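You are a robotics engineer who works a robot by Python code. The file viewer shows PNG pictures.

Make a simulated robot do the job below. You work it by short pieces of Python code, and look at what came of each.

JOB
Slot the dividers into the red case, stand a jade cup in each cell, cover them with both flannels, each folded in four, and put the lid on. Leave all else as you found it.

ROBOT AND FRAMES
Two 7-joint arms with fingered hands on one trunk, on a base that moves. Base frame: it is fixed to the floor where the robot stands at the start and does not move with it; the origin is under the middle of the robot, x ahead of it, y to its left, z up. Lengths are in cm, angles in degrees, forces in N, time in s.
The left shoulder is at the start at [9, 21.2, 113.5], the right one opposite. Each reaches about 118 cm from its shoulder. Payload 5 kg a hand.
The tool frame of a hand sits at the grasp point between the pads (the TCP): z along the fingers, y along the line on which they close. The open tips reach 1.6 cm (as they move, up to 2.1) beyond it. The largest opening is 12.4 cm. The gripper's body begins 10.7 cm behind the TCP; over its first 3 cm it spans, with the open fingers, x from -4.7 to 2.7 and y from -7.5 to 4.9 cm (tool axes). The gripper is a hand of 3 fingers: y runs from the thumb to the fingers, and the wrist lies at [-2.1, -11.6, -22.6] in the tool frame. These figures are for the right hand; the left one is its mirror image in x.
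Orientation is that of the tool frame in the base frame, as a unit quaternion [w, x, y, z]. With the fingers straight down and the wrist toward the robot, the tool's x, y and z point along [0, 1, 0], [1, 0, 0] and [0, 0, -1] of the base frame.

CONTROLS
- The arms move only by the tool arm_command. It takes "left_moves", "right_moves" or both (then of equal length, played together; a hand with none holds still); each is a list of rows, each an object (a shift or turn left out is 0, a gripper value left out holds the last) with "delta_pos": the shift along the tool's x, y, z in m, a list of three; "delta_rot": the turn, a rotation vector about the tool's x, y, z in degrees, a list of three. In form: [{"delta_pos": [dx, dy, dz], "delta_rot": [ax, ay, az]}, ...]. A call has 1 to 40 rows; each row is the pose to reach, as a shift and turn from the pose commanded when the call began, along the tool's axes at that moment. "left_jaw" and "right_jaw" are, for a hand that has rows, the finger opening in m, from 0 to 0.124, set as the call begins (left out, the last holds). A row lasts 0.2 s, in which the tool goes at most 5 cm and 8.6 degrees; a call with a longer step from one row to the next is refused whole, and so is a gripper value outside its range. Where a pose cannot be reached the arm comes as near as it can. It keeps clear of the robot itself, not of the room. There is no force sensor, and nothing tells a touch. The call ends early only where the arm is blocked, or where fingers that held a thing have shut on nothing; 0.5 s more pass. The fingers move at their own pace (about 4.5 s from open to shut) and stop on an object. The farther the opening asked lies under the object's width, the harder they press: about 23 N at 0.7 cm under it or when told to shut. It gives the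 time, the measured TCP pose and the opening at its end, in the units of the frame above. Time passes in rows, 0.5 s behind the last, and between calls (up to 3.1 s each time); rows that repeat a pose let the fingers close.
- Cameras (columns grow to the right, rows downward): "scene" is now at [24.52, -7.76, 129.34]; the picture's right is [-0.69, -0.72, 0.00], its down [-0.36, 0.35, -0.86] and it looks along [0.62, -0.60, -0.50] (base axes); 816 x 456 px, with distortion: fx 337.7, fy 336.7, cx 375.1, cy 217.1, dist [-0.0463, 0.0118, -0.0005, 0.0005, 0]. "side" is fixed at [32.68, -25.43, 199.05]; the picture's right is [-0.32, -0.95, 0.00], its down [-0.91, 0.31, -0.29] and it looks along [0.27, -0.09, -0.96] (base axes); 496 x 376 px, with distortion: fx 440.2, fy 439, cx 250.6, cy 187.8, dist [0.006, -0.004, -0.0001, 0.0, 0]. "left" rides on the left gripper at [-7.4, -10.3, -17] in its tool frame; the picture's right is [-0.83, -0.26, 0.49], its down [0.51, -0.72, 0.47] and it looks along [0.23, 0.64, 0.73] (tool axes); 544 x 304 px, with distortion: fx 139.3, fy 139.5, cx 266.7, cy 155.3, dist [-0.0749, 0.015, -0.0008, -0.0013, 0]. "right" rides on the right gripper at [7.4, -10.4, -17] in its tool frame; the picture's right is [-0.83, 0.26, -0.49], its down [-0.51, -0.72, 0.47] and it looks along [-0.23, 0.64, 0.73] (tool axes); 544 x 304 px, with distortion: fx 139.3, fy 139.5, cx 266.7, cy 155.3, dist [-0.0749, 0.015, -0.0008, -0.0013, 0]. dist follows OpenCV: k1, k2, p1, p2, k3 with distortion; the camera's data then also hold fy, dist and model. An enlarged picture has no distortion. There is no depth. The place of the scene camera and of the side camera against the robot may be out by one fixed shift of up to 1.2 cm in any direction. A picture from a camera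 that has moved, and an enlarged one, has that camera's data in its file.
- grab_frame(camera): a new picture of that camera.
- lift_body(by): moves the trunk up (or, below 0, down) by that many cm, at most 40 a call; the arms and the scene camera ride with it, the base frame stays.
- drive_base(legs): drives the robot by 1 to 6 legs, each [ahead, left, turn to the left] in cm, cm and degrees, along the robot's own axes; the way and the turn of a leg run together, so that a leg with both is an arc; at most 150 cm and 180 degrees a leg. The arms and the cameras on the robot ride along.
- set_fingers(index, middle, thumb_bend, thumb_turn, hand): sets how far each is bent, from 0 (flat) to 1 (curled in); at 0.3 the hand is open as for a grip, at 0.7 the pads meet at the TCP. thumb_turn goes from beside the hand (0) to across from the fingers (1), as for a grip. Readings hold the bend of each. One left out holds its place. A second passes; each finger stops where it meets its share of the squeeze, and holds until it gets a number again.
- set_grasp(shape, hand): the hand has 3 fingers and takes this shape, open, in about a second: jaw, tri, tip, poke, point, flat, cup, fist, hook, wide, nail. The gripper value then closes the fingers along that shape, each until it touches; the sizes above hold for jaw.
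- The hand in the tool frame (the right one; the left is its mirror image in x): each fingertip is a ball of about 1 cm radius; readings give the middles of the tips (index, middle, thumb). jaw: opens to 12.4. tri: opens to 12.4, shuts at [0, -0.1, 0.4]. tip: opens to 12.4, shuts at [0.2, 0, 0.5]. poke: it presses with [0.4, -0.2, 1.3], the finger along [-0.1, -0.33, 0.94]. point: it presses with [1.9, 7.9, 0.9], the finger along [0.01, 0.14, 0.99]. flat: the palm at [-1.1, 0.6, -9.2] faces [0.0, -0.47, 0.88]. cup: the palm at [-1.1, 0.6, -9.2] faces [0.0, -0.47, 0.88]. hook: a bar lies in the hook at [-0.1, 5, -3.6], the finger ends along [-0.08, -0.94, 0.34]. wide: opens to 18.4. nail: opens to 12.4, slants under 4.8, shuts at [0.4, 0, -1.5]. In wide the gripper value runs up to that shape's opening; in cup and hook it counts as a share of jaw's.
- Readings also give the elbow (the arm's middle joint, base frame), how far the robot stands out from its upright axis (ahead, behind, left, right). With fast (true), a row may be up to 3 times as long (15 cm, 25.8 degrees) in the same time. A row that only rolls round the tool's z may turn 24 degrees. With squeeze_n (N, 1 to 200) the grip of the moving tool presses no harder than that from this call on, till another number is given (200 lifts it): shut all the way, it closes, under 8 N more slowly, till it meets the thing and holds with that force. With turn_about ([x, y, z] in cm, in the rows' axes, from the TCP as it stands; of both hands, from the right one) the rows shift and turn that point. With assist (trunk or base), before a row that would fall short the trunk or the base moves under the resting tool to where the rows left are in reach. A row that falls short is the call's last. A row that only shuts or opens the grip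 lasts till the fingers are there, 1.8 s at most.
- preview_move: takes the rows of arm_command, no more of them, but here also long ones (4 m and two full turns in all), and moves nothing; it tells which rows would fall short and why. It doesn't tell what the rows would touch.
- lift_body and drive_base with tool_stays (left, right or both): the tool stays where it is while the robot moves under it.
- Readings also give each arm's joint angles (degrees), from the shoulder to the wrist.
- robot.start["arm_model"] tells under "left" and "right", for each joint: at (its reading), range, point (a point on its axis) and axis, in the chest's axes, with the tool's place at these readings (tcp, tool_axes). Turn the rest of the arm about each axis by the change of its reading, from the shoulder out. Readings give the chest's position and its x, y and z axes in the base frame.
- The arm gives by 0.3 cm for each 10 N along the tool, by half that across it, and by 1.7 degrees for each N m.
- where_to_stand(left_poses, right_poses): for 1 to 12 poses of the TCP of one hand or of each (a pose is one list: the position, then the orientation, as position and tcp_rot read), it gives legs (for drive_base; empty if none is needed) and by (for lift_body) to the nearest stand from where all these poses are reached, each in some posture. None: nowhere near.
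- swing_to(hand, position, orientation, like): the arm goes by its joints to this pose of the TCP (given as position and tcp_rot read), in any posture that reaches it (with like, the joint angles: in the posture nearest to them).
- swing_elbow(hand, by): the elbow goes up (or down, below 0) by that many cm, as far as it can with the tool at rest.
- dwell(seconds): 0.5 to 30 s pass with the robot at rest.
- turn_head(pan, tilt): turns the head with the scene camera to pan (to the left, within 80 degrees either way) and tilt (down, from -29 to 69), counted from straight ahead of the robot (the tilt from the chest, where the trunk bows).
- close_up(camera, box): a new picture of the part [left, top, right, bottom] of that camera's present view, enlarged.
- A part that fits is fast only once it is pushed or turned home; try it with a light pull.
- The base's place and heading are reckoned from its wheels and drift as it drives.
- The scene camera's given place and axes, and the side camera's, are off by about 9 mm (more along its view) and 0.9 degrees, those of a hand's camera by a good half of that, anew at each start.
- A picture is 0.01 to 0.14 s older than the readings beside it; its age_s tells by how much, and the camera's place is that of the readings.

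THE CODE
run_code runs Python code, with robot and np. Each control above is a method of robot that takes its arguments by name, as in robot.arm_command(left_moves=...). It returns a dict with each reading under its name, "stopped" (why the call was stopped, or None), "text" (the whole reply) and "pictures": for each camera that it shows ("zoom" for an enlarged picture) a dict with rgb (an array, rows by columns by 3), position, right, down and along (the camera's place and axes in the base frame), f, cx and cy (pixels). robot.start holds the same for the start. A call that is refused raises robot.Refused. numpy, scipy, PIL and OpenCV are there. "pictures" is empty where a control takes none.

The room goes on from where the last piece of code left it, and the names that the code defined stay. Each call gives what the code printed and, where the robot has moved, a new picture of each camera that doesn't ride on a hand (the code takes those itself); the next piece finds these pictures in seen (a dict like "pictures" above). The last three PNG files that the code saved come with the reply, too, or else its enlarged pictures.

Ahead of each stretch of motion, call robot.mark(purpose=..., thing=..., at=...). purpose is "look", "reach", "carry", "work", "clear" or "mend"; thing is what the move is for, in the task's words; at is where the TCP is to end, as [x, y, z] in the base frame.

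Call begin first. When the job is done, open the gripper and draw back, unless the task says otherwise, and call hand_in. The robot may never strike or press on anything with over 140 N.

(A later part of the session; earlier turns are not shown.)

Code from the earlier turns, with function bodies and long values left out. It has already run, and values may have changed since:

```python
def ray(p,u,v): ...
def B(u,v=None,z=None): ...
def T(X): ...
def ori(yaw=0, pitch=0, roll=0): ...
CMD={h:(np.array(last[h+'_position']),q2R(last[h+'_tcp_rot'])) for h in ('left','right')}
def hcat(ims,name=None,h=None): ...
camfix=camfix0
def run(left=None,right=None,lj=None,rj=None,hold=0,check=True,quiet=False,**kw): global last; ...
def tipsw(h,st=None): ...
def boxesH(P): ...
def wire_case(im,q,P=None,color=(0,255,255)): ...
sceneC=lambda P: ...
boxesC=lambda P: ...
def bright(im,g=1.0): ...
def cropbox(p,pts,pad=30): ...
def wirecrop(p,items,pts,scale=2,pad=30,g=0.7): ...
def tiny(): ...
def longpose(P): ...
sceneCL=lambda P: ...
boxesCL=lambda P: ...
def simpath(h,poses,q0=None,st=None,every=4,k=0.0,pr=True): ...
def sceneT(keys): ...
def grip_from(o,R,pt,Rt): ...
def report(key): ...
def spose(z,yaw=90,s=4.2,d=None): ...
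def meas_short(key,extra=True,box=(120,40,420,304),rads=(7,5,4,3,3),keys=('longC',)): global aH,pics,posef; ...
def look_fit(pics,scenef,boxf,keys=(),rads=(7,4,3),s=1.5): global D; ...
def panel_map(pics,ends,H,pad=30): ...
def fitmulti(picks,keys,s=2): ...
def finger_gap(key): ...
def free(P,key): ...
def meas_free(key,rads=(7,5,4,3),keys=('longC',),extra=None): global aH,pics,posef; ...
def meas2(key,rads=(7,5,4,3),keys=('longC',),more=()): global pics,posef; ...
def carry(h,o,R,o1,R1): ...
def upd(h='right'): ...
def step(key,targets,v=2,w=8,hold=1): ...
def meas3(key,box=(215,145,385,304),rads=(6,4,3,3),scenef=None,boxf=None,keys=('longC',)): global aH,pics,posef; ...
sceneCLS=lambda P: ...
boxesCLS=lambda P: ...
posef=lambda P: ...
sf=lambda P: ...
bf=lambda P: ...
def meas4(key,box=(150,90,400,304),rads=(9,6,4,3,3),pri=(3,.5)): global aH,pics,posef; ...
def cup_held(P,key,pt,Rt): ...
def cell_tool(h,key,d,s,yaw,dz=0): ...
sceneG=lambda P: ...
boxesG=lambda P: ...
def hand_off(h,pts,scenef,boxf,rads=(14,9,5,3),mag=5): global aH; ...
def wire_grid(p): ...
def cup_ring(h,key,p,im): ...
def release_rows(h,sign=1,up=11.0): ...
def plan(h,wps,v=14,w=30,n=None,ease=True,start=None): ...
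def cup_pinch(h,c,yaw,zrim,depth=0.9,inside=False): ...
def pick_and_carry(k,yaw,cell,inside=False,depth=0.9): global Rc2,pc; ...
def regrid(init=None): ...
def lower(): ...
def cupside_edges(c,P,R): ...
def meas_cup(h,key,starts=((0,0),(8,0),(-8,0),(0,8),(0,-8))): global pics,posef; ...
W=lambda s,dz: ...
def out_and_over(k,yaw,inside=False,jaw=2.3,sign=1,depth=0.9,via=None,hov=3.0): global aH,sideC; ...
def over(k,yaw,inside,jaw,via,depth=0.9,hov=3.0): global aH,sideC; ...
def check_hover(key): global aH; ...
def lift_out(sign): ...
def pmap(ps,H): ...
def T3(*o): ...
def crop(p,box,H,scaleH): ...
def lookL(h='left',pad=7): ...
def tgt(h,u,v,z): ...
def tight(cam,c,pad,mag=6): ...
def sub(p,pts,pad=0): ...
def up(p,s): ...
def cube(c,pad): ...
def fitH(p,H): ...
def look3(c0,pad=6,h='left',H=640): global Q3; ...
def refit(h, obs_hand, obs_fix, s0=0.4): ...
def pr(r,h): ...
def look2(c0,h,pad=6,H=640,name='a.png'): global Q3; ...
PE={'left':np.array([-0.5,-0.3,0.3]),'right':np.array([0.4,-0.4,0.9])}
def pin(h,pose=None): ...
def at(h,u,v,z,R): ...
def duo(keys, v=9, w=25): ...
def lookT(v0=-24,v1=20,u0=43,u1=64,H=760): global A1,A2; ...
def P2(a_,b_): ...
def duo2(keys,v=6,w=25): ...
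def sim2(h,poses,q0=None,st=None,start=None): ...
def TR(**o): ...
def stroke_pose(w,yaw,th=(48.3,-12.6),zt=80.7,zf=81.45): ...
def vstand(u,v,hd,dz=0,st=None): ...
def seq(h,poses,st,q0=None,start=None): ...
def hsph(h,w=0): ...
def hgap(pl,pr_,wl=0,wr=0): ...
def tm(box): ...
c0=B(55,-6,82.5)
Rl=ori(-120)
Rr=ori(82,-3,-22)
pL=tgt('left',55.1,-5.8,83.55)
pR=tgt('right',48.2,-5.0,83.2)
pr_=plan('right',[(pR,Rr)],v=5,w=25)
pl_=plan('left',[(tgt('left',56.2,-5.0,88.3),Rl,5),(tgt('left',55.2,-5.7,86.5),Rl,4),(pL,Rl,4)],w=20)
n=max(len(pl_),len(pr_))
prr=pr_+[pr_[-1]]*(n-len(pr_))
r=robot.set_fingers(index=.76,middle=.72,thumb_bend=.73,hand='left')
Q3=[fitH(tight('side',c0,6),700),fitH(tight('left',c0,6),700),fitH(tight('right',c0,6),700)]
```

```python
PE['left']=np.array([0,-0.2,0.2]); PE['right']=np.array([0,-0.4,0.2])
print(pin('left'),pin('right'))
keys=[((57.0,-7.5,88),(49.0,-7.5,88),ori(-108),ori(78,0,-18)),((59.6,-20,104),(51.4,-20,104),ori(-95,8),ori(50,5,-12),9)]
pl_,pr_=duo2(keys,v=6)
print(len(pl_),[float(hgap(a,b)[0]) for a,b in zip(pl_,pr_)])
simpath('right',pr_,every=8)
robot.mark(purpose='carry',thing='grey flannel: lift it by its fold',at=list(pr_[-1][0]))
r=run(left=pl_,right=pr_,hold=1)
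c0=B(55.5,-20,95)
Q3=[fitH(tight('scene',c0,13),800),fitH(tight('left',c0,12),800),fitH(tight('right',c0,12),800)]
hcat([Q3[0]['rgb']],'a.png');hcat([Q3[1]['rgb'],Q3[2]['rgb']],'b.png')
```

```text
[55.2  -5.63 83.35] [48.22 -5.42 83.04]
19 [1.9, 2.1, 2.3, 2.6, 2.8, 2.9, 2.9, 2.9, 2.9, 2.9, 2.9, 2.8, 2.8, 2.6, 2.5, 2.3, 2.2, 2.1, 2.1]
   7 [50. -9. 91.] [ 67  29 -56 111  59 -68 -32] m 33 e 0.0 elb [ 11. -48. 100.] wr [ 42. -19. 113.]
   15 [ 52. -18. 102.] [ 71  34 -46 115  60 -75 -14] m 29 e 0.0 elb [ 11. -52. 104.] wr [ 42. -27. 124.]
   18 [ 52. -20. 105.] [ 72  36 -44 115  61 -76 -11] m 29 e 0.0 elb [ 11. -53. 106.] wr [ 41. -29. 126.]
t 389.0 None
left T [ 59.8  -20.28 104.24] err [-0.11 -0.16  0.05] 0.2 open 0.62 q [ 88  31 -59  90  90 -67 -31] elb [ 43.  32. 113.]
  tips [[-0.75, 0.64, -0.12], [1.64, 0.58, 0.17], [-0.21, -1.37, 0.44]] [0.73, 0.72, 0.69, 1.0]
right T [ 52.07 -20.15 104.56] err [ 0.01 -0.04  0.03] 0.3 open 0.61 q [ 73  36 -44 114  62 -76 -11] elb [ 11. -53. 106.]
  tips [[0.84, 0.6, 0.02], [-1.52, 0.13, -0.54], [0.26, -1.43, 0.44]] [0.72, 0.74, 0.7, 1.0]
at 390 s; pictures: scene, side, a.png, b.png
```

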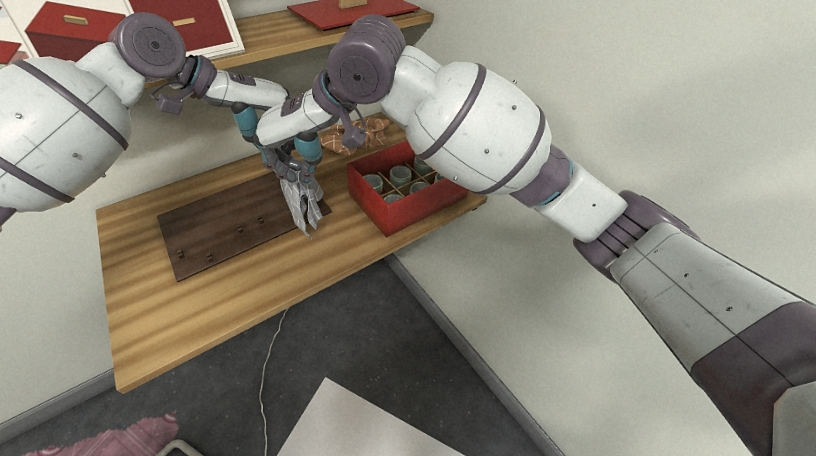

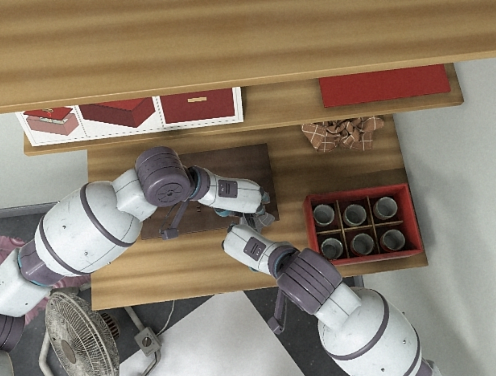

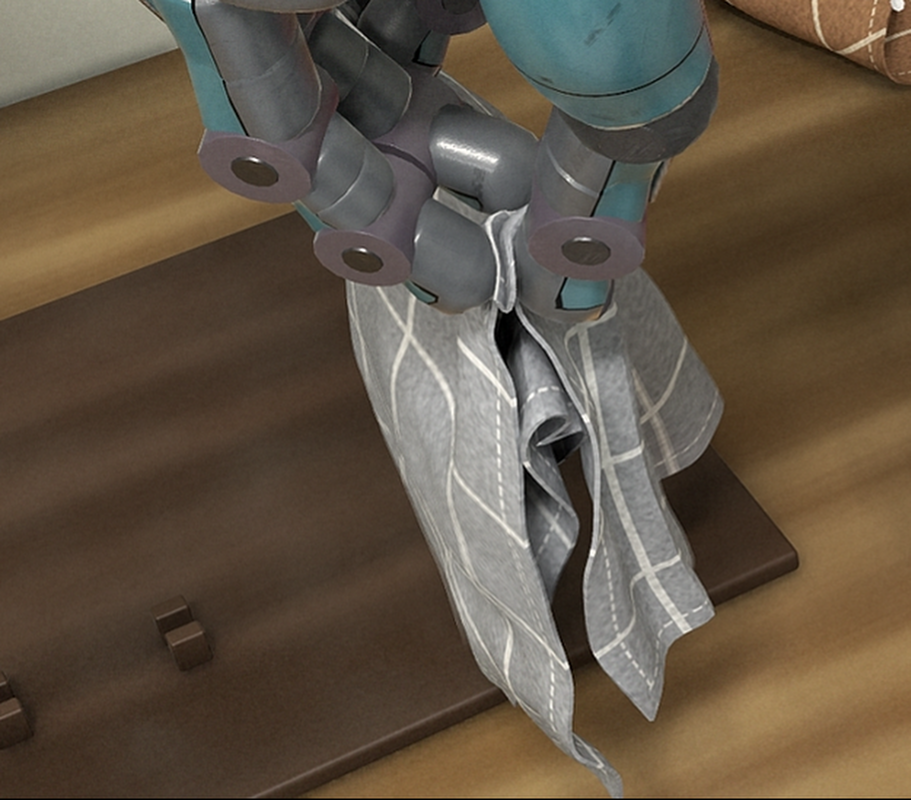

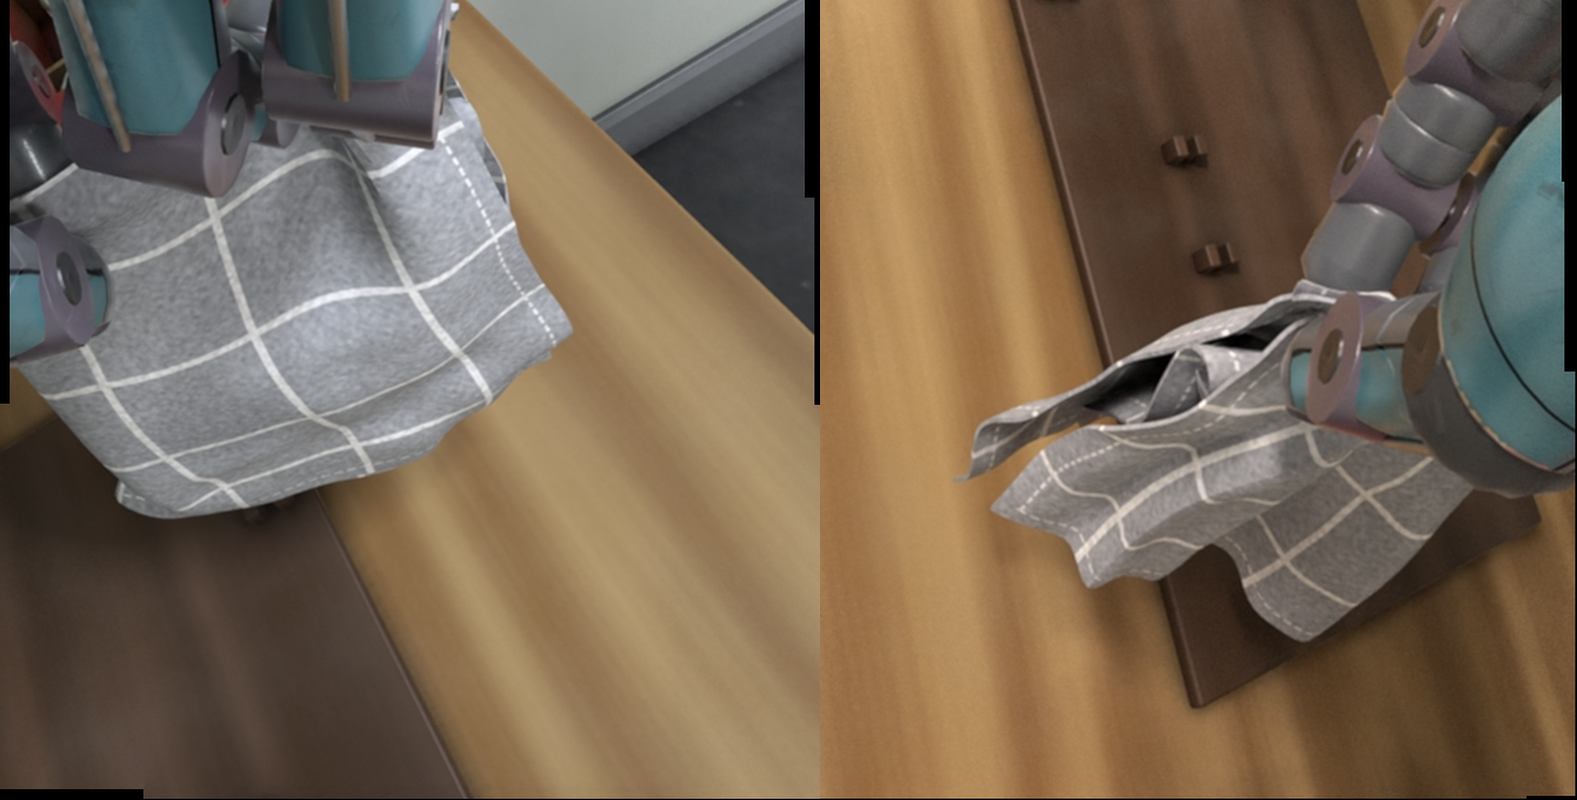

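```python
c1=B(54,-20,96)
Q3=[fitH(tight('scene',c1,10),1000),fitH(tight('left',c1,12),800),fitH(tight('right',c1,9),900)]
hcat([bright(Q3[0]['rgb'])],'a.png');hcat([bright(Q3[2]['rgb'])],'b.png')
Sd=fitH(tight('side',B(56,-22,95),10),800); hcat([bright(Sd['rgb'])],'c.png')
```

```text
at 390 s; pictures: a.png, b.png, c.png
```

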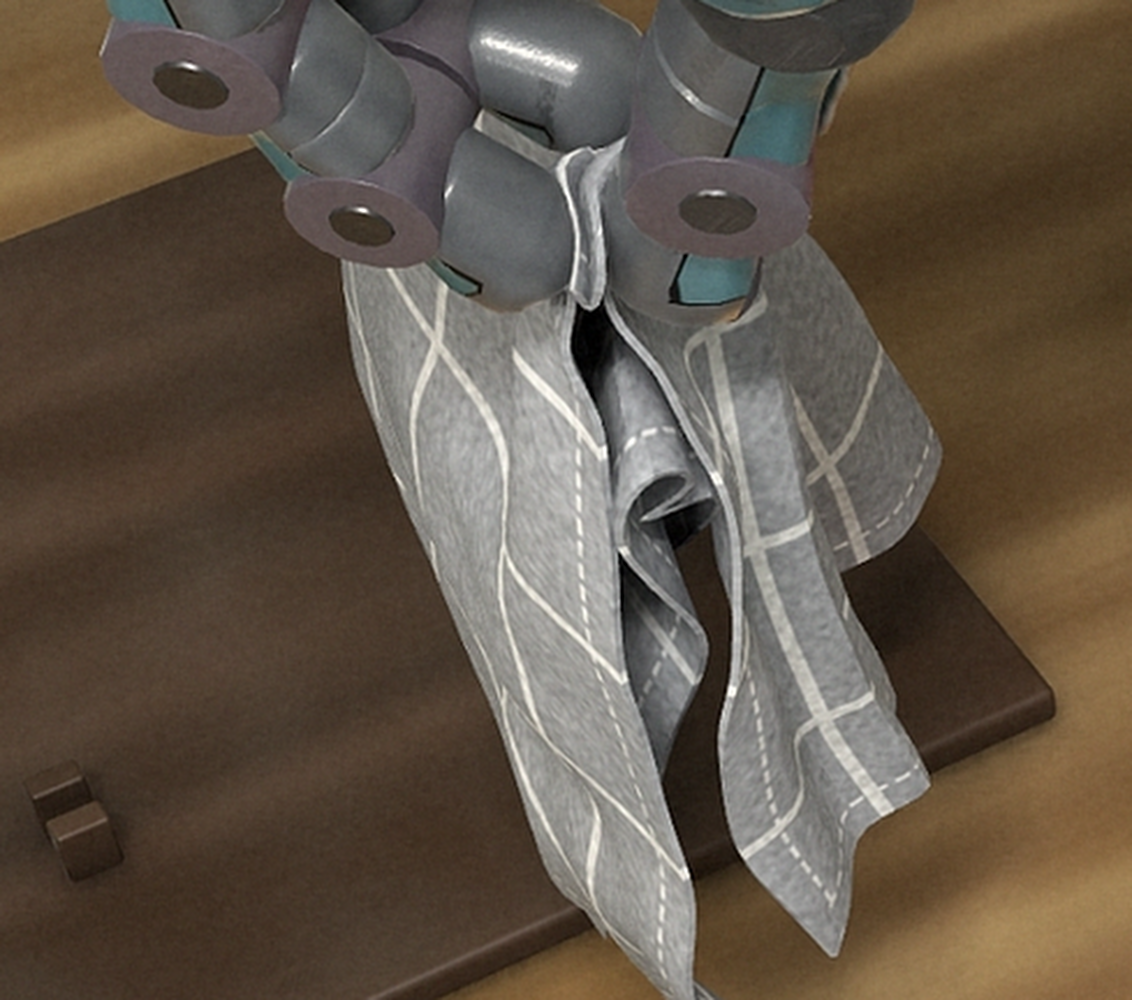

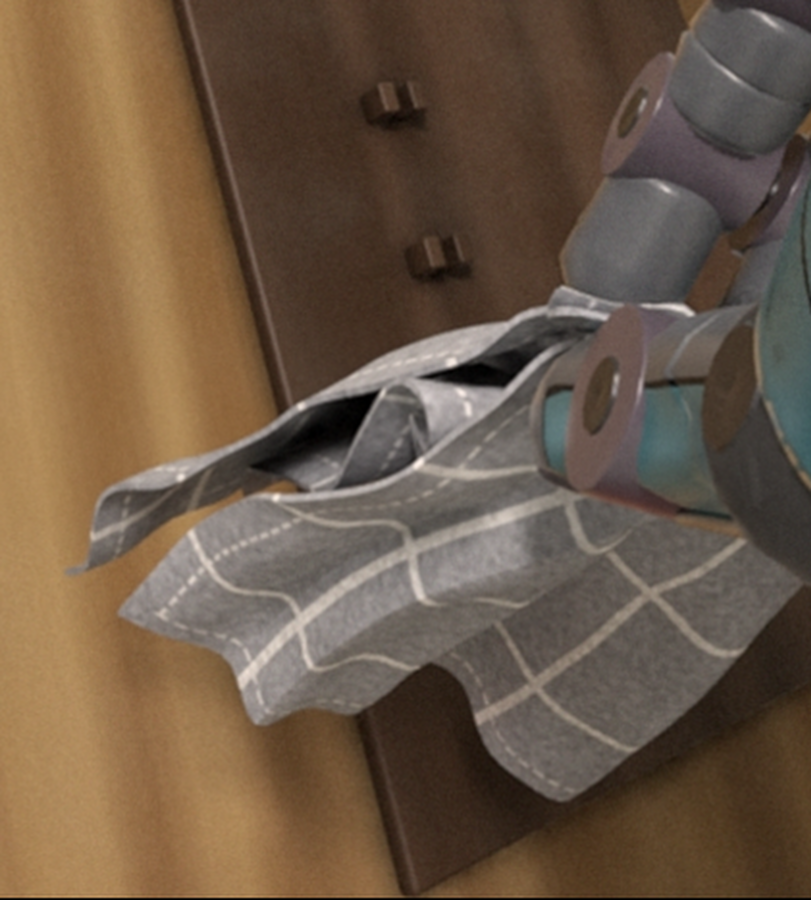

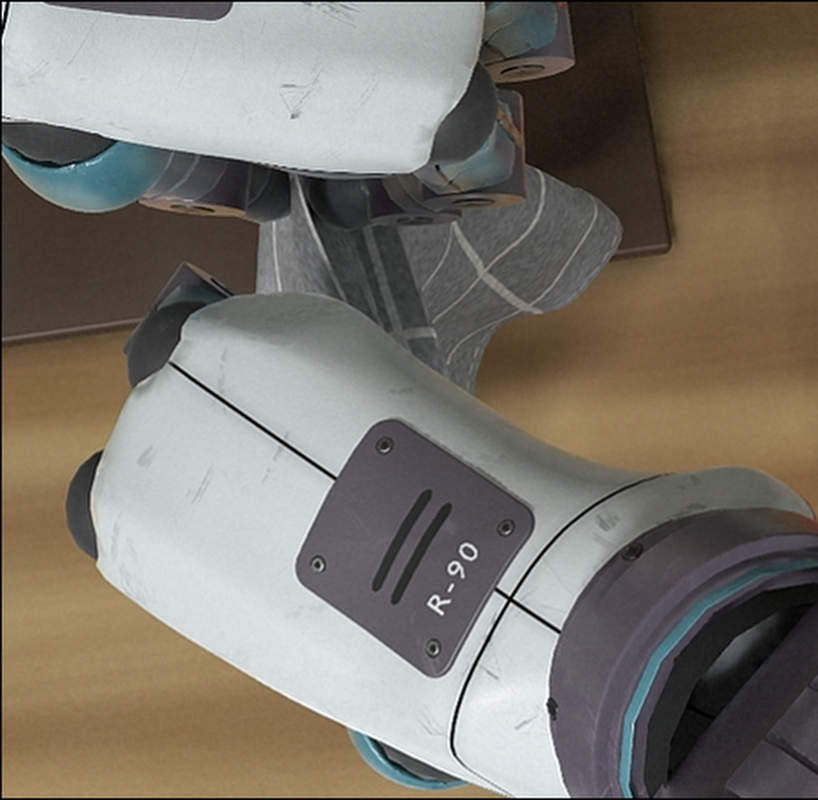

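```python
print('inner loop top',TR(s=(668,470),r=(392,383)),'dash',TR(s=(655,432),r=(468,400)))
print('top corner',TR(s=(836,955),r=(120,612)),'far corner',TR(s=(940,455),r=(563,798)))
print('inner edge pt',TR(s=(705,660),r=(252,468)))
print('tips R',[T(x) for x in tipsw('right')],'tips L',[T(x) for x in tipsw('left')])
```

```text
inner loop top (array([ 48.5, -19.5, 102.2]), [0.18, 0.18]) dash (array([ 50.3, -19.9, 101.3]), [0.07, 0.07])
top corner (array([ 50.3, -21.1,  90.1]), [0.08, 0.08]) far corner (array([ 60.1, -27.7,  89.2]), [0.03, 0.03])
inner edge pt (array([ 48.7, -19.7,  98.4]), [0.33, 0.33])
tips R [array([ 51.39, -18.73, 104.12]), array([ 52.71, -20.56, 105.11]), array([ 50.61, -20.68, 103.66])] tips L [array([ 58.67, -20.88, 104.49]), array([ 61.05, -21.07, 104.19]), array([ 59.37, -19.03, 103.65])]
at 390 s; pictures: none, as the robot has not moved
```

```python
robot.mark(purpose='mend',thing='grey flannel: regrip the fold with both layers',at=list(tgt('right',49.5,-20,103.5)))
Rr=ori(80,0,-25)
pl=plan('right',[(tgt('right',50.3,-19.8,104.2),ori(58,4,-15)),(tgt('right',49.0,-19.8,103.5),Rr)],v=3,w=25)
print([float(hgap(CMD['left'],b,0,4)[0]) for b in pl])
r=run(right=pl,rj=4.0,hold=2)
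c1=B(55,-20,96)
Q3=[fitH(tight('scene',c1,11),900),fitH(tight('left',c1,11),800),fitH(tight('right',c1,11),800)]
hcat([bright(Q3[0]['rgb'])],'a.png');hcat([bright(Q3[1]['rgb']),bright(Q3[2]['rgb'])],'b.png');print([q['rgb'].shape for q in Q3])
```

```text
[2.2, 2.7, 3.3, 3.8, 4.4, 4.9, 5.4, 5.7, 5.9, 6.0]
t 392.0 None
right T [ 49.39 -20.25 103.85] err [-0.05 -0.03  0.05] 0.2 open 4.04 q [ 72  40 -46 116  74 -73 -44] elb [  8. -56. 107.]
  tips [[0.81, 2.96, 0.52], [-1.58, 2.91, 0.53], [-0.03, -3.06, 0.24]] [0.57, 0.57, 0.57, 1.0]
[(900, 1013, 3), (800, 846, 3), (800, 715, 3)]
at 393 s; pictures: scene, side, a.png, b.png
```

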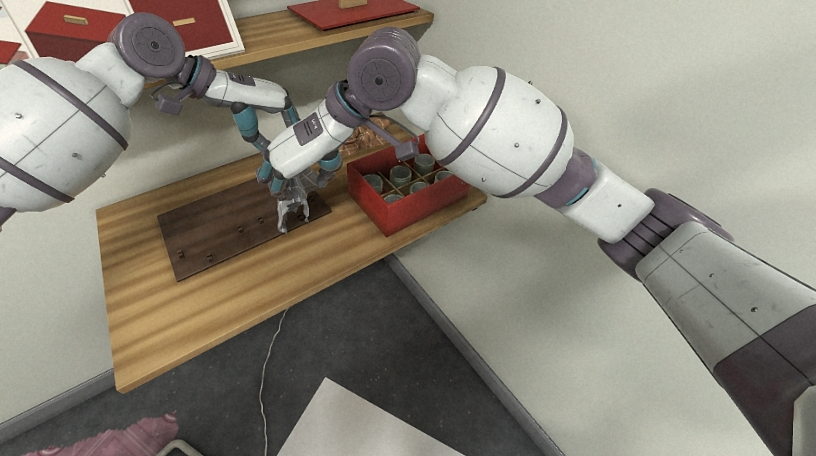

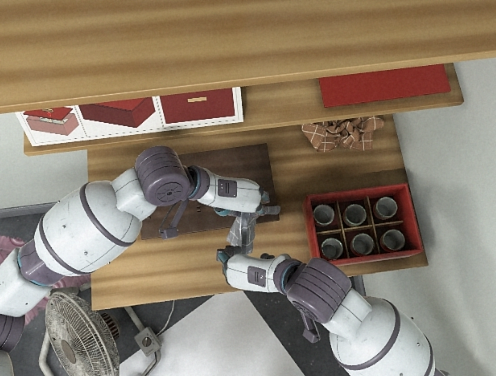

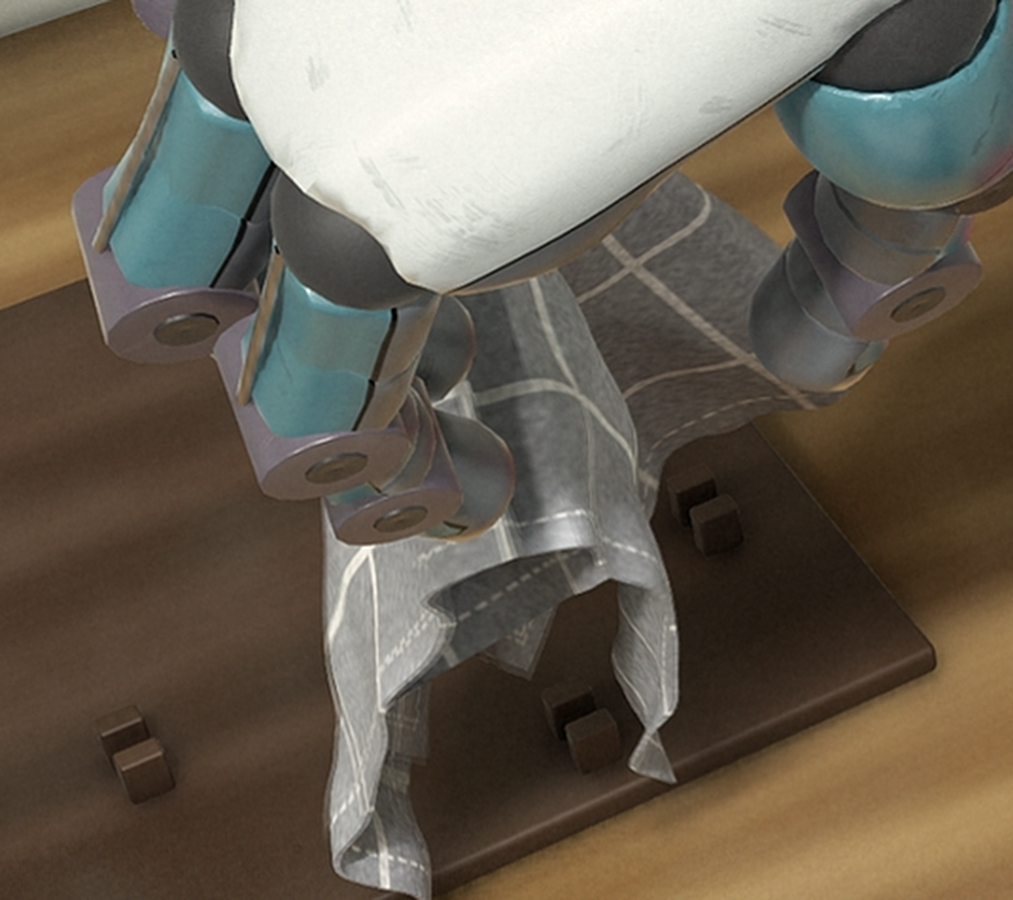

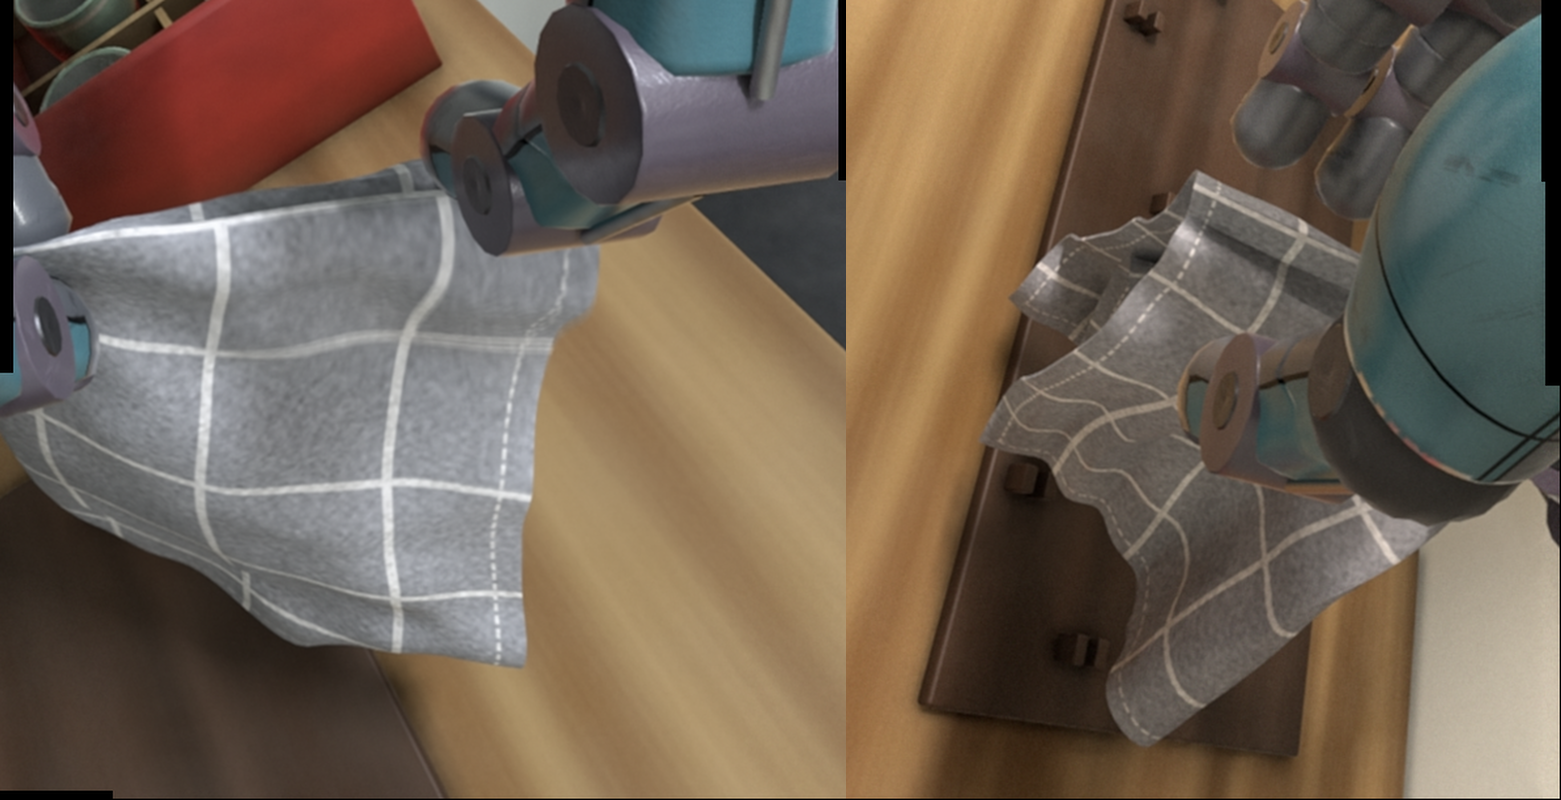

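```python
ox=846
print('mid end',TR(s=(511,557),r=(1197-ox,178)))
print('mid dash',TR(s=(505,527),r=(1215-ox,185)))
print('mid cross1',TR(s=(468,398),l=(443,197),r=(1305-ox,226)))
print('mid cross1 lr',TR(l=(443,197),r=(1305-ox,226)))
print('R cross',TR(s=(595,410),r=(1250-ox,332)),'R edge',TR(s=(602,565),r=(1145-ox,275)))
print('L cross',TR(s=(370,552),l=(405,340)))
print('R corner',TR(s=(675,782),r=(984-ox,440)))
print('far corner',TR(s=(845,400),r=(1143-ox,745)))
z=fitH(tight('scene',B(51.5,-19.5,98),4.5),900); hcat([bright(z['rgb'])],'a.png')
z2=fitH(tight('side',B(54,-20,99),7),800); hcat([bright(z2['rgb'])],'b.png')
```

```text
mid end (array([ 49.5, -17.7, 100.3]), [0.16, 0.16])
mid dash (array([ 49.8, -17.8, 100.7]), [0.17, 0.17])
mid cross1 (array([ 52.1, -18.1, 101.6]), [0.17, 0.1, 0.16])
mid cross1 lr (array([ 52.1, -18. , 101.6]), [0.09, 0.09])
R cross (array([ 52.4, -20.4, 100.1]), [0.0, 0.0]) R edge (array([ 50.7, -19.5,  98.1]), [0.18, 0.18])
L cross (array([ 54. , -17.2,  98. ]), [0.76, 0.76])
R corner (array([ 57.1, -21.9,  85.5]), [0.01, 0.01])
far corner (array([ 64. , -29.5,  88. ]), [0.82, 0.82])
at 393 s; pictures: a.png, b.png
```

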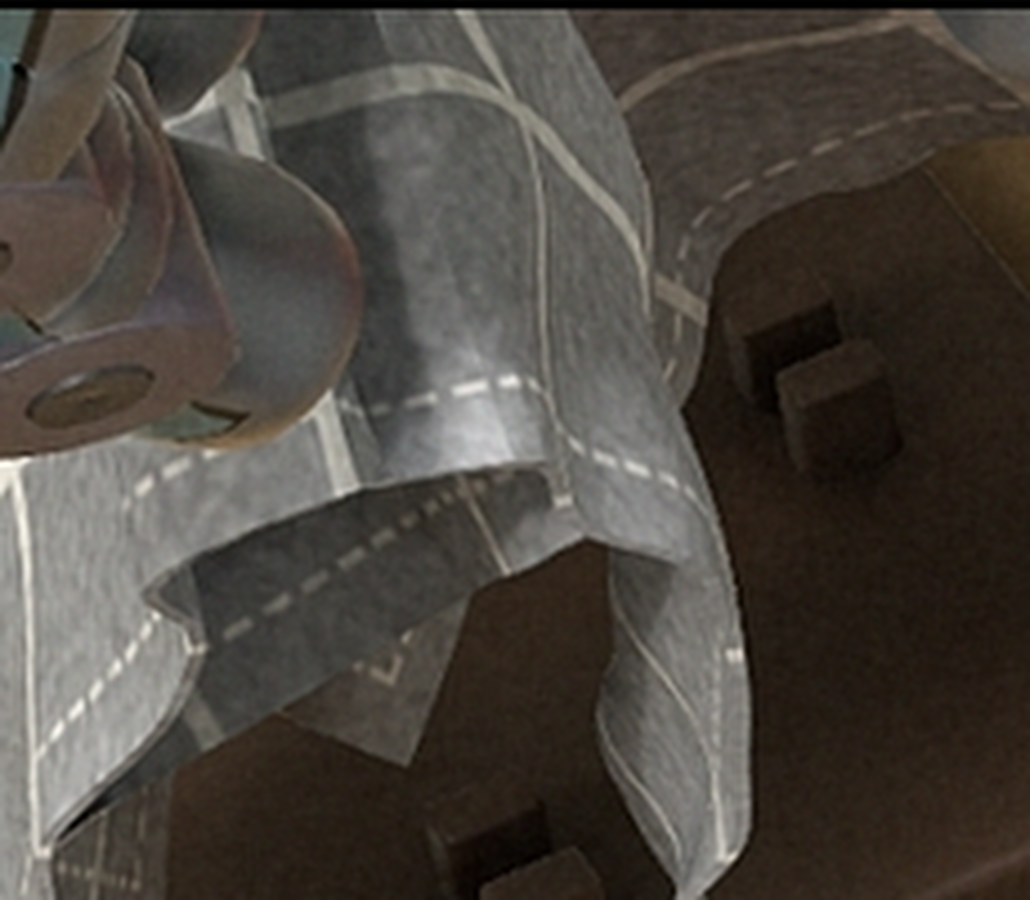

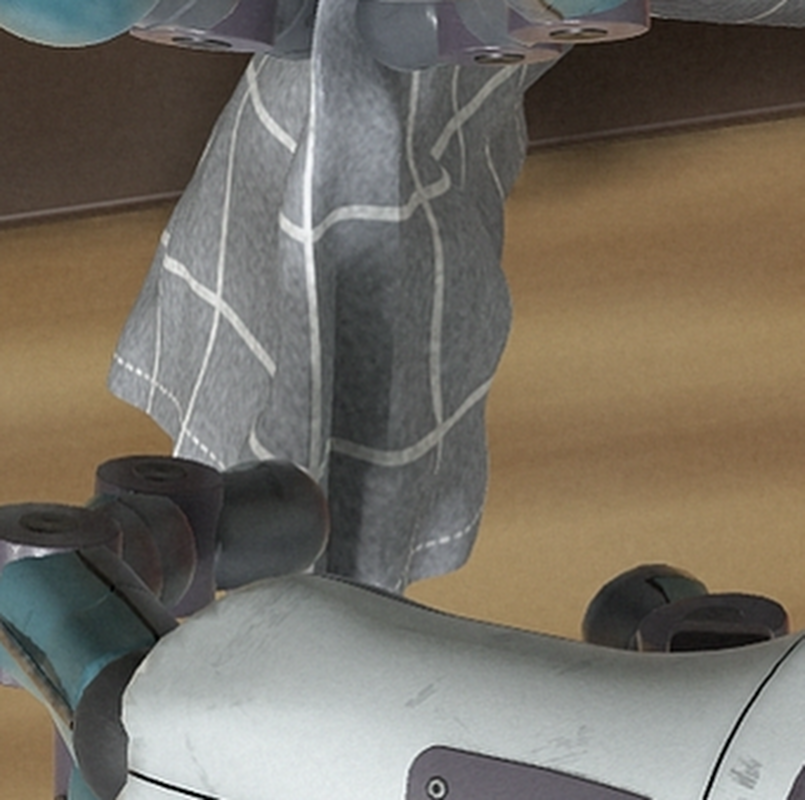

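```python
zc=camfix(z); Lp=B(59.3,-20,104.6)
def onsph(px,R):
    o,w=ray(zc,*px); w=w/np.linalg.norm(w); b=w@(Lp-o); d=b*b-((Lp-o)@(Lp-o)-R*R)
    return [T(o+w*(b+s*np.sqrt(d))).round(1) for s in (-1,1)] if d>0 else ('miss',np.sqrt(R*R-d))
print(T(zc['position']), np.linalg.norm(B(49.5,-17.7,100.3)-Lp))
for nm,px in [('outer mid end',(345,490)),('inner line end',(507,572)),('inner line dash',(478,500)),('inner 2nd line end',(212,742))]:
    print(nm,[onsph(px,R) for R in (10.5,11,12)])
zr=fitH(tight('right',B(51,-18.5,98),4),800); zl=fitH(tight('left',B(51,-17.5,98),4.5),800); hcat([bright(zr['rgb']),bright(zl['rgb'])],'a.png')
```

```text
[  6.17  -6.18 142.88] 10.94623222848848
outer mid end [[array([ 50.2, -17.8,  99.9]), array([ 55.2, -19.1,  95. ])], [array([ 49.3, -17.6, 100.8]), array([ 56.1, -19.4,  94.1])], [array([ 47.9, -17.2, 102.1]), array([ 57.5, -19.7,  92.7])]]
inner line end [('miss', np.float64(10.74539530299749)), [array([ 50.2, -18.8,  98.6]), array([ 53.4, -19.7,  95.3])], [array([ 48.1, -18.2, 100.7]), array([ 55.5, -20.3,  93.2])]]
inner line dash [[array([ 50.5, -18.8,  99. ]), array([ 54. , -19.8,  95.5])], [array([ 49.4, -18.5, 100.1]), array([ 55.1, -20.1,  94.4])], [array([ 47.8, -18. , 101.6]), array([ 56.7, -20.5,  92.9])]]
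inner 2nd line end [('miss', np.float64(11.467136031505502)), ('miss', np.float64(11.467136031505502)), [array([ 49.4, -16.3,  99. ]), array([ 54.3, -17.4,  94. ])]]
at 393 s; pictures: a.png
```

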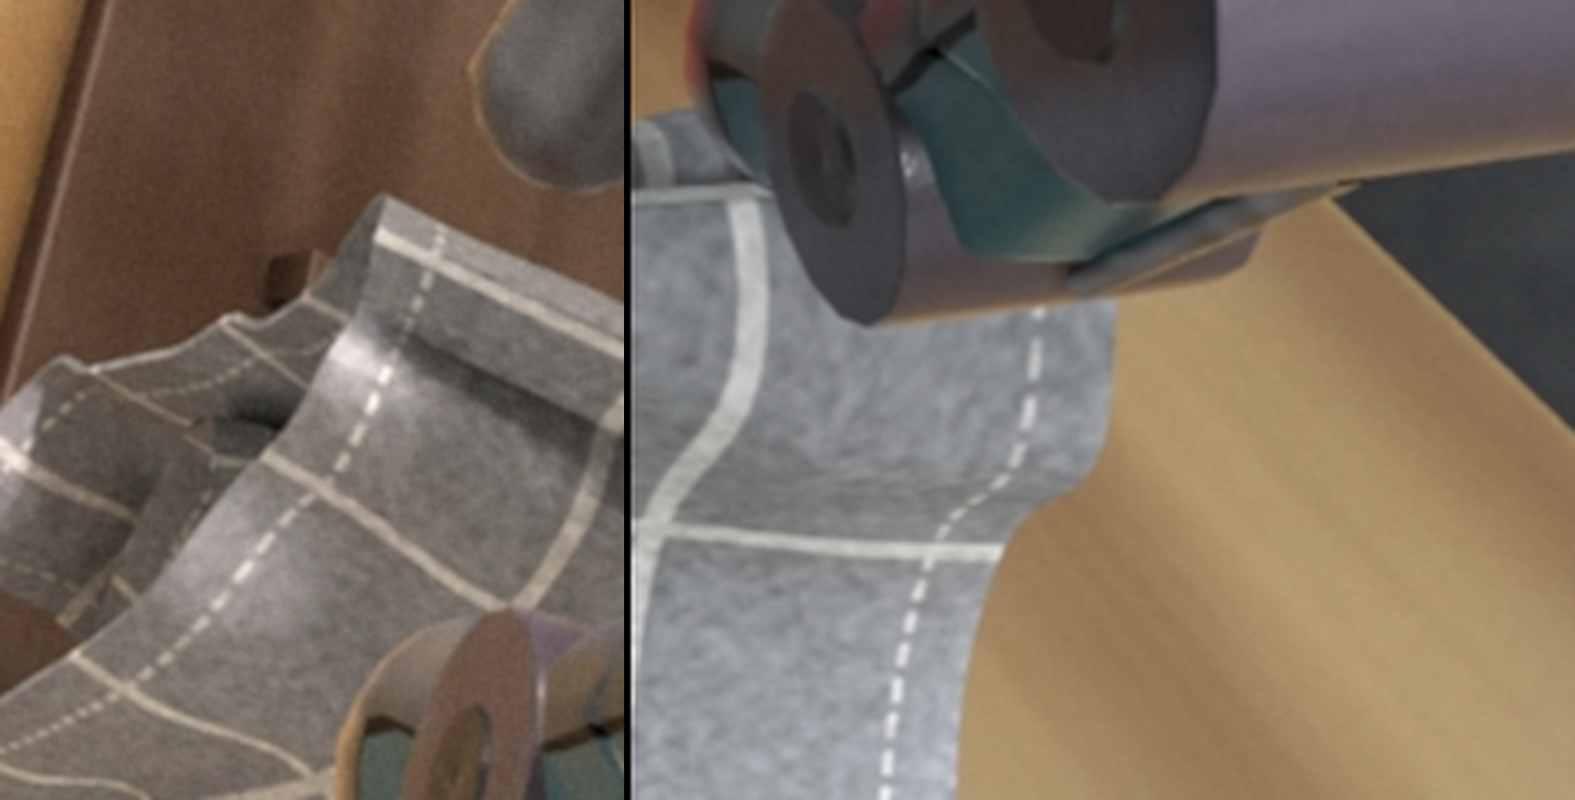

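```python
Rr=ori(85,0,-25)
pl=plan('right',[(tgt('right',49.8,-18.7,103.3),Rr,2),(tgt('right',52.3,-18.6,98.4),Rr,4)],v=3,w=25)
print([float(hgap(CMD['left'],b,0,6.5)[0]) for b in pl]); simpath('right',pl,every=20)
robot.mark(purpose='mend',thing='grey flannel: regrip the fold with both layers',at=list(pl[-1][0]))
r=run(right=pl,rj=6.5)
c1=B(53,-19,98)
Q3=[fitH(tight('scene',c1,7),700),fitH(tight('left',c1,7),700),fitH(tight('right',c1,7),700)]
hcat([bright(Q3[0]['rgb'])],'a.png');hcat([bright(Q3[1]['rgb']),bright(Q3[2]['rgb'])],'b.png');print([q['rgb'].shape for q in Q3])
```

```text
[6.4, 6.4, 6.3, 6.3, 6.2, 6.1, 6.0, 5.8, 5.7, 5.7, 5.6, 5.6, 5.6]
   12 [ 53. -19.  99.] [ 71  36 -48 109  75 -70 -55] m 35 e 0.0 elb [ 10. -53. 105.] wr [ 44. -30. 120.]
t 396.0 None
right T [ 52.7  -19.11  98.68] err [-0.04 -0.09 -0.02] 0.3 open 6.28 q [ 71  36 -48 109  75 -70 -54] elb [ 10. -53. 105.]
  tips [[0.83, 4.17, 0.56], [-1.6, 4.26, 0.52], [-0.17, -4.28, 0.32]] [0.49, 0.49, 0.51, 1.0]
[(700, 796, 3), (700, 784, 3), (700, 623, 3)]
at 396 s; pictures: scene, side, a.png, b.png
```

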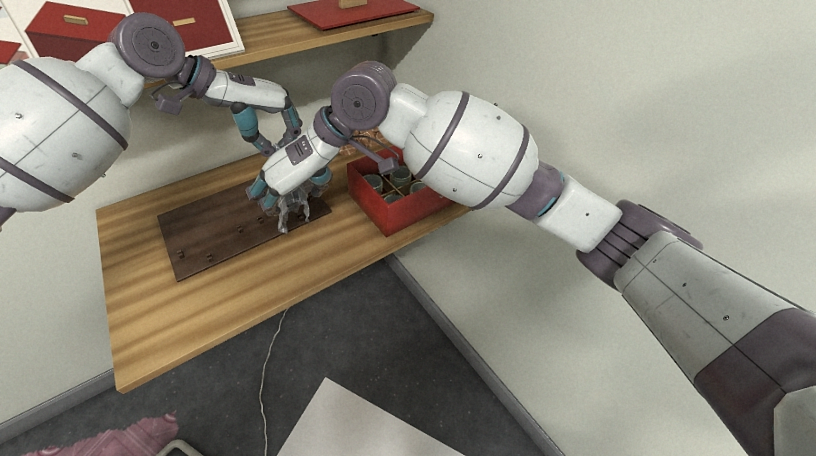

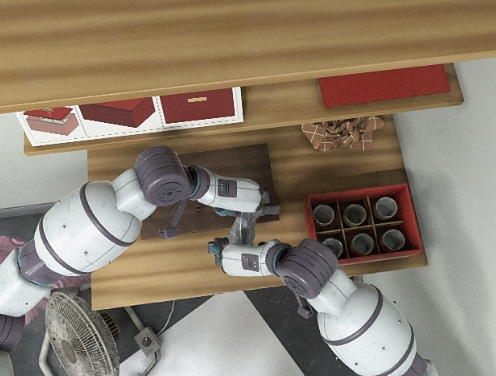

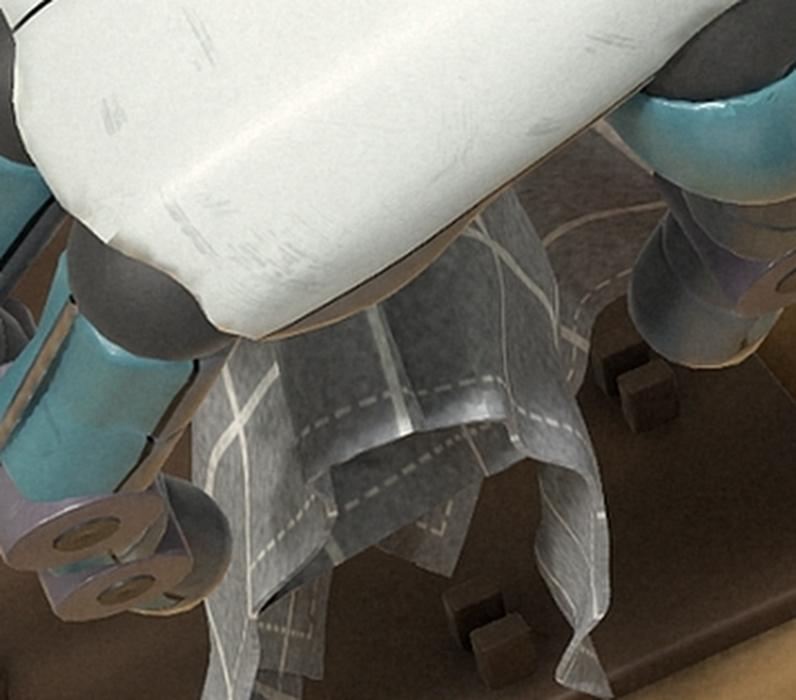

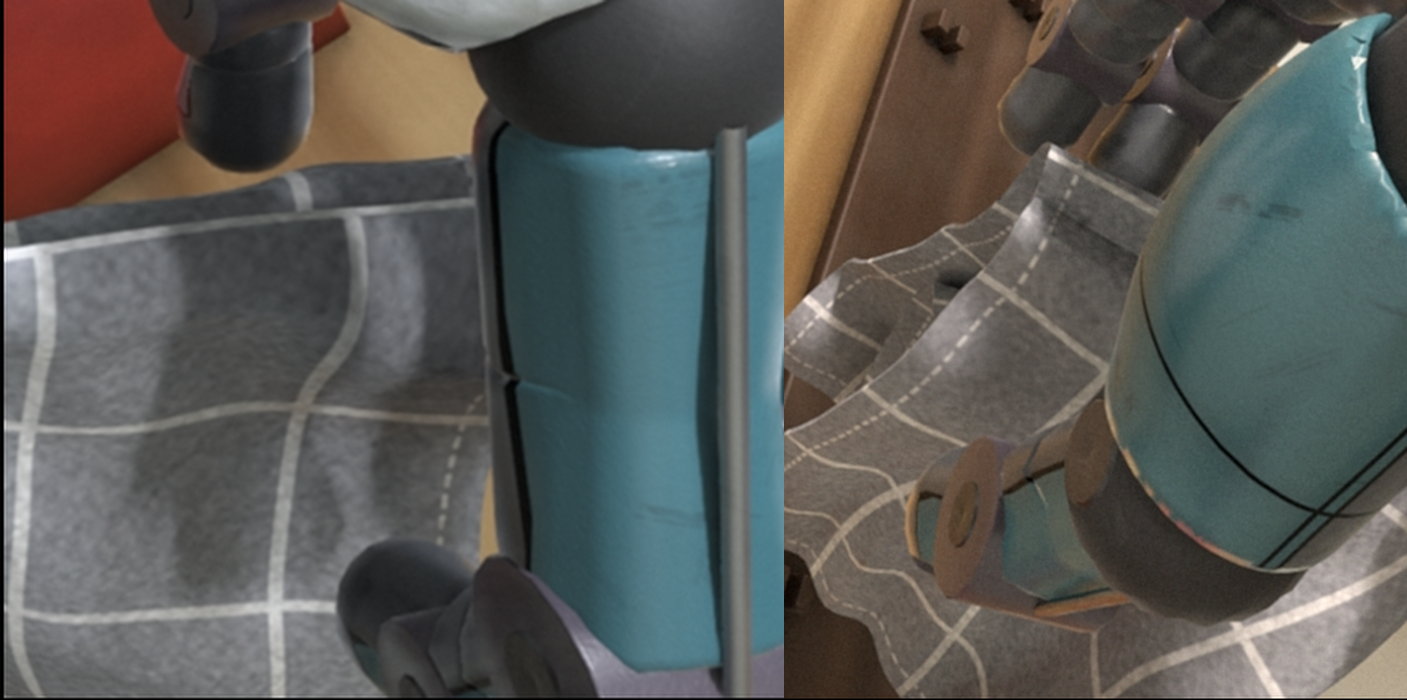

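```python
r=robot.set_fingers(index=.75,middle=.73,thumb_bend=.73,hand='right'); last=r; pr(r,'right')
Q3=[fitH(tight('scene',c1,7),700),fitH(tight('left',c1,7),700),fitH(tight('right',c1,7),700)]
hcat([bright(Q3[0]['rgb'])],'a.png');hcat([bright(Q3[1]['rgb']),bright(Q3[2]['rgb'])],'b.png');print([q['rgb'].shape for q in Q3])
```

```text
397.3 [ 52.72 -19.11  98.7 ] 0.55 [0.71, 0.72, 0.72, 1.0] [[0.9, 0.92, 0.13], [-1.52, 0.73, 0.11], [0.47, -1.0, 0.31]]
[(700, 798, 3), (700, 784, 3), (700, 625, 3)]
at 398 s; pictures: scene, side, a.png, b.png
```

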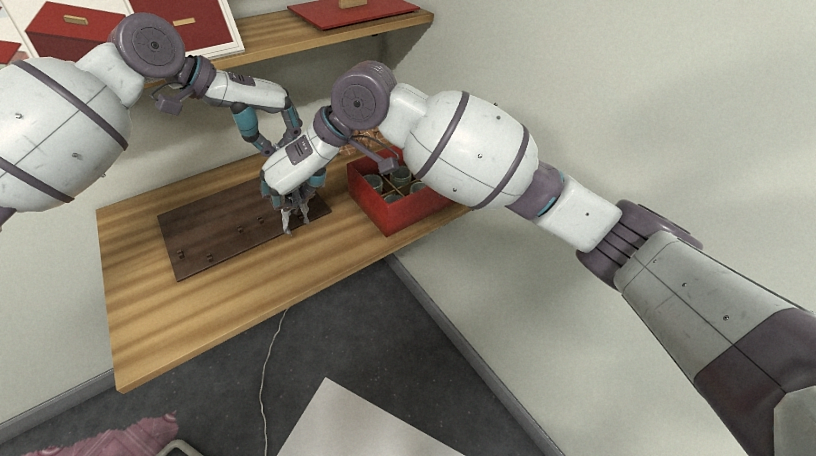

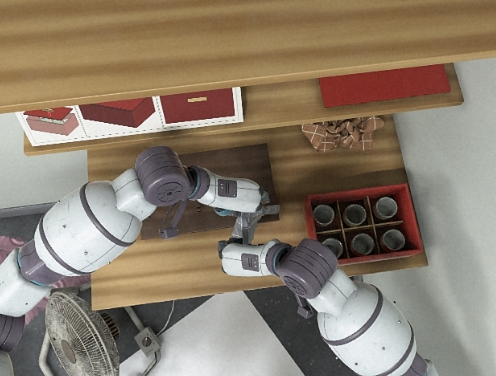

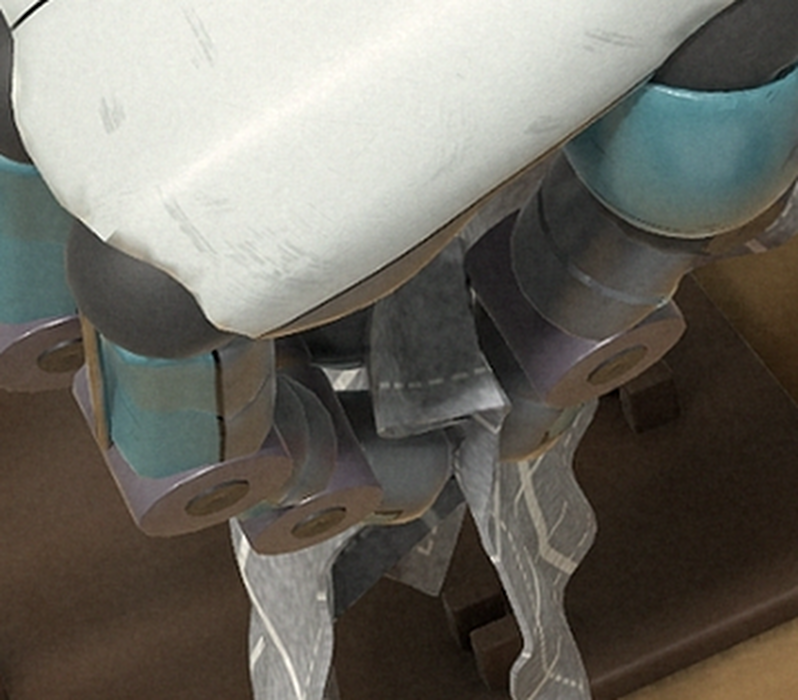

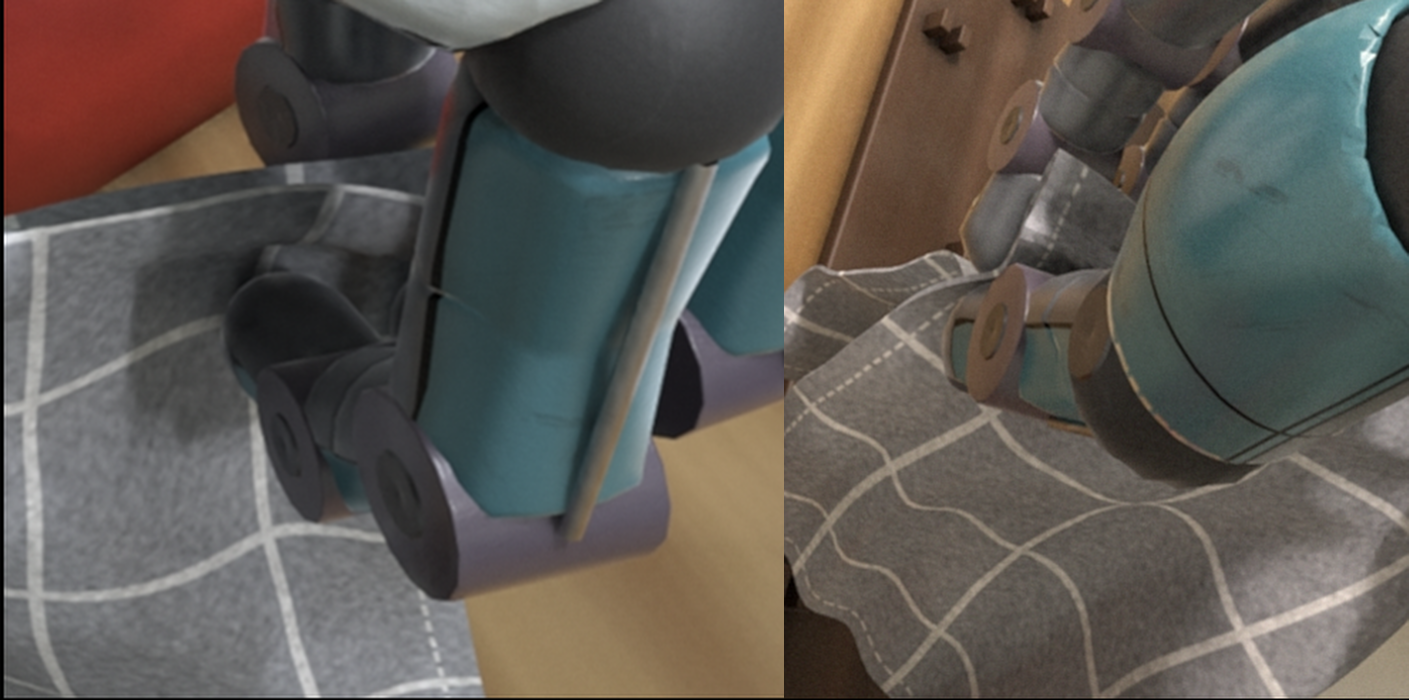

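```python
print(pin('left'),pin('right'))
Rr=ori(80,0,-8)
pl=plan('right',[(tgt('right',51.5,-19.2,99.9),ori(83,0,-17)),(tgt('right',50.8,-19.7,101.7),Rr)],v=3,w=20)
print([float(hgap(CMD['left'],b,0,0)[0]) for b in pl]); simpath('right',pl,every=20)
robot.mark(purpose='carry',thing='grey flannel: level its fold',at=list(pl[-1][0]))
r=run(right=pl,hold=1)
c1=B(55,-20,95)
Q3=[fitH(tight('scene',c1,11),900),fitH(tight('left',c1,11),800),fitH(tight('right',c1,11),800)]
hcat([bright(Q3[0]['rgb'])],'a.png');hcat([bright(Q3[1]['rgb']),bright(Q3[2]['rgb'])],'b.png');print([q['rgb'].shape for q in Q3])
```

```text
[ 59.6 -20.  104. ] [ 52.35 -19.01  98.22]
[5.0, 4.9, 4.8, 4.6, 4.3, 3.8, 3.3, 3.0, 2.9]
   8 [ 51. -20. 102.] [ 77  34 -48 103  84 -82 -44] m 33 e 0.0 elb [ 13. -53. 108.] wr [ 48. -31. 125.]
t 399.9 None
right T [ 51.23 -20.18 101.98] err [-0.02 -0.06 -0.02] 0.3 open 0.48 q [ 77  34 -48 103  84 -82 -43] elb [ 13. -53. 108.]
  tips [[1.02, 0.49, -0.06], [-1.46, 0.25, -0.21], [0.3, -1.33, 0.47]] [0.72, 0.73, 0.69, 1.0]
[(900, 1031, 3), (800, 842, 3), (800, 703, 3)]
at 400 s; pictures: scene, side, a.png, b.png
```

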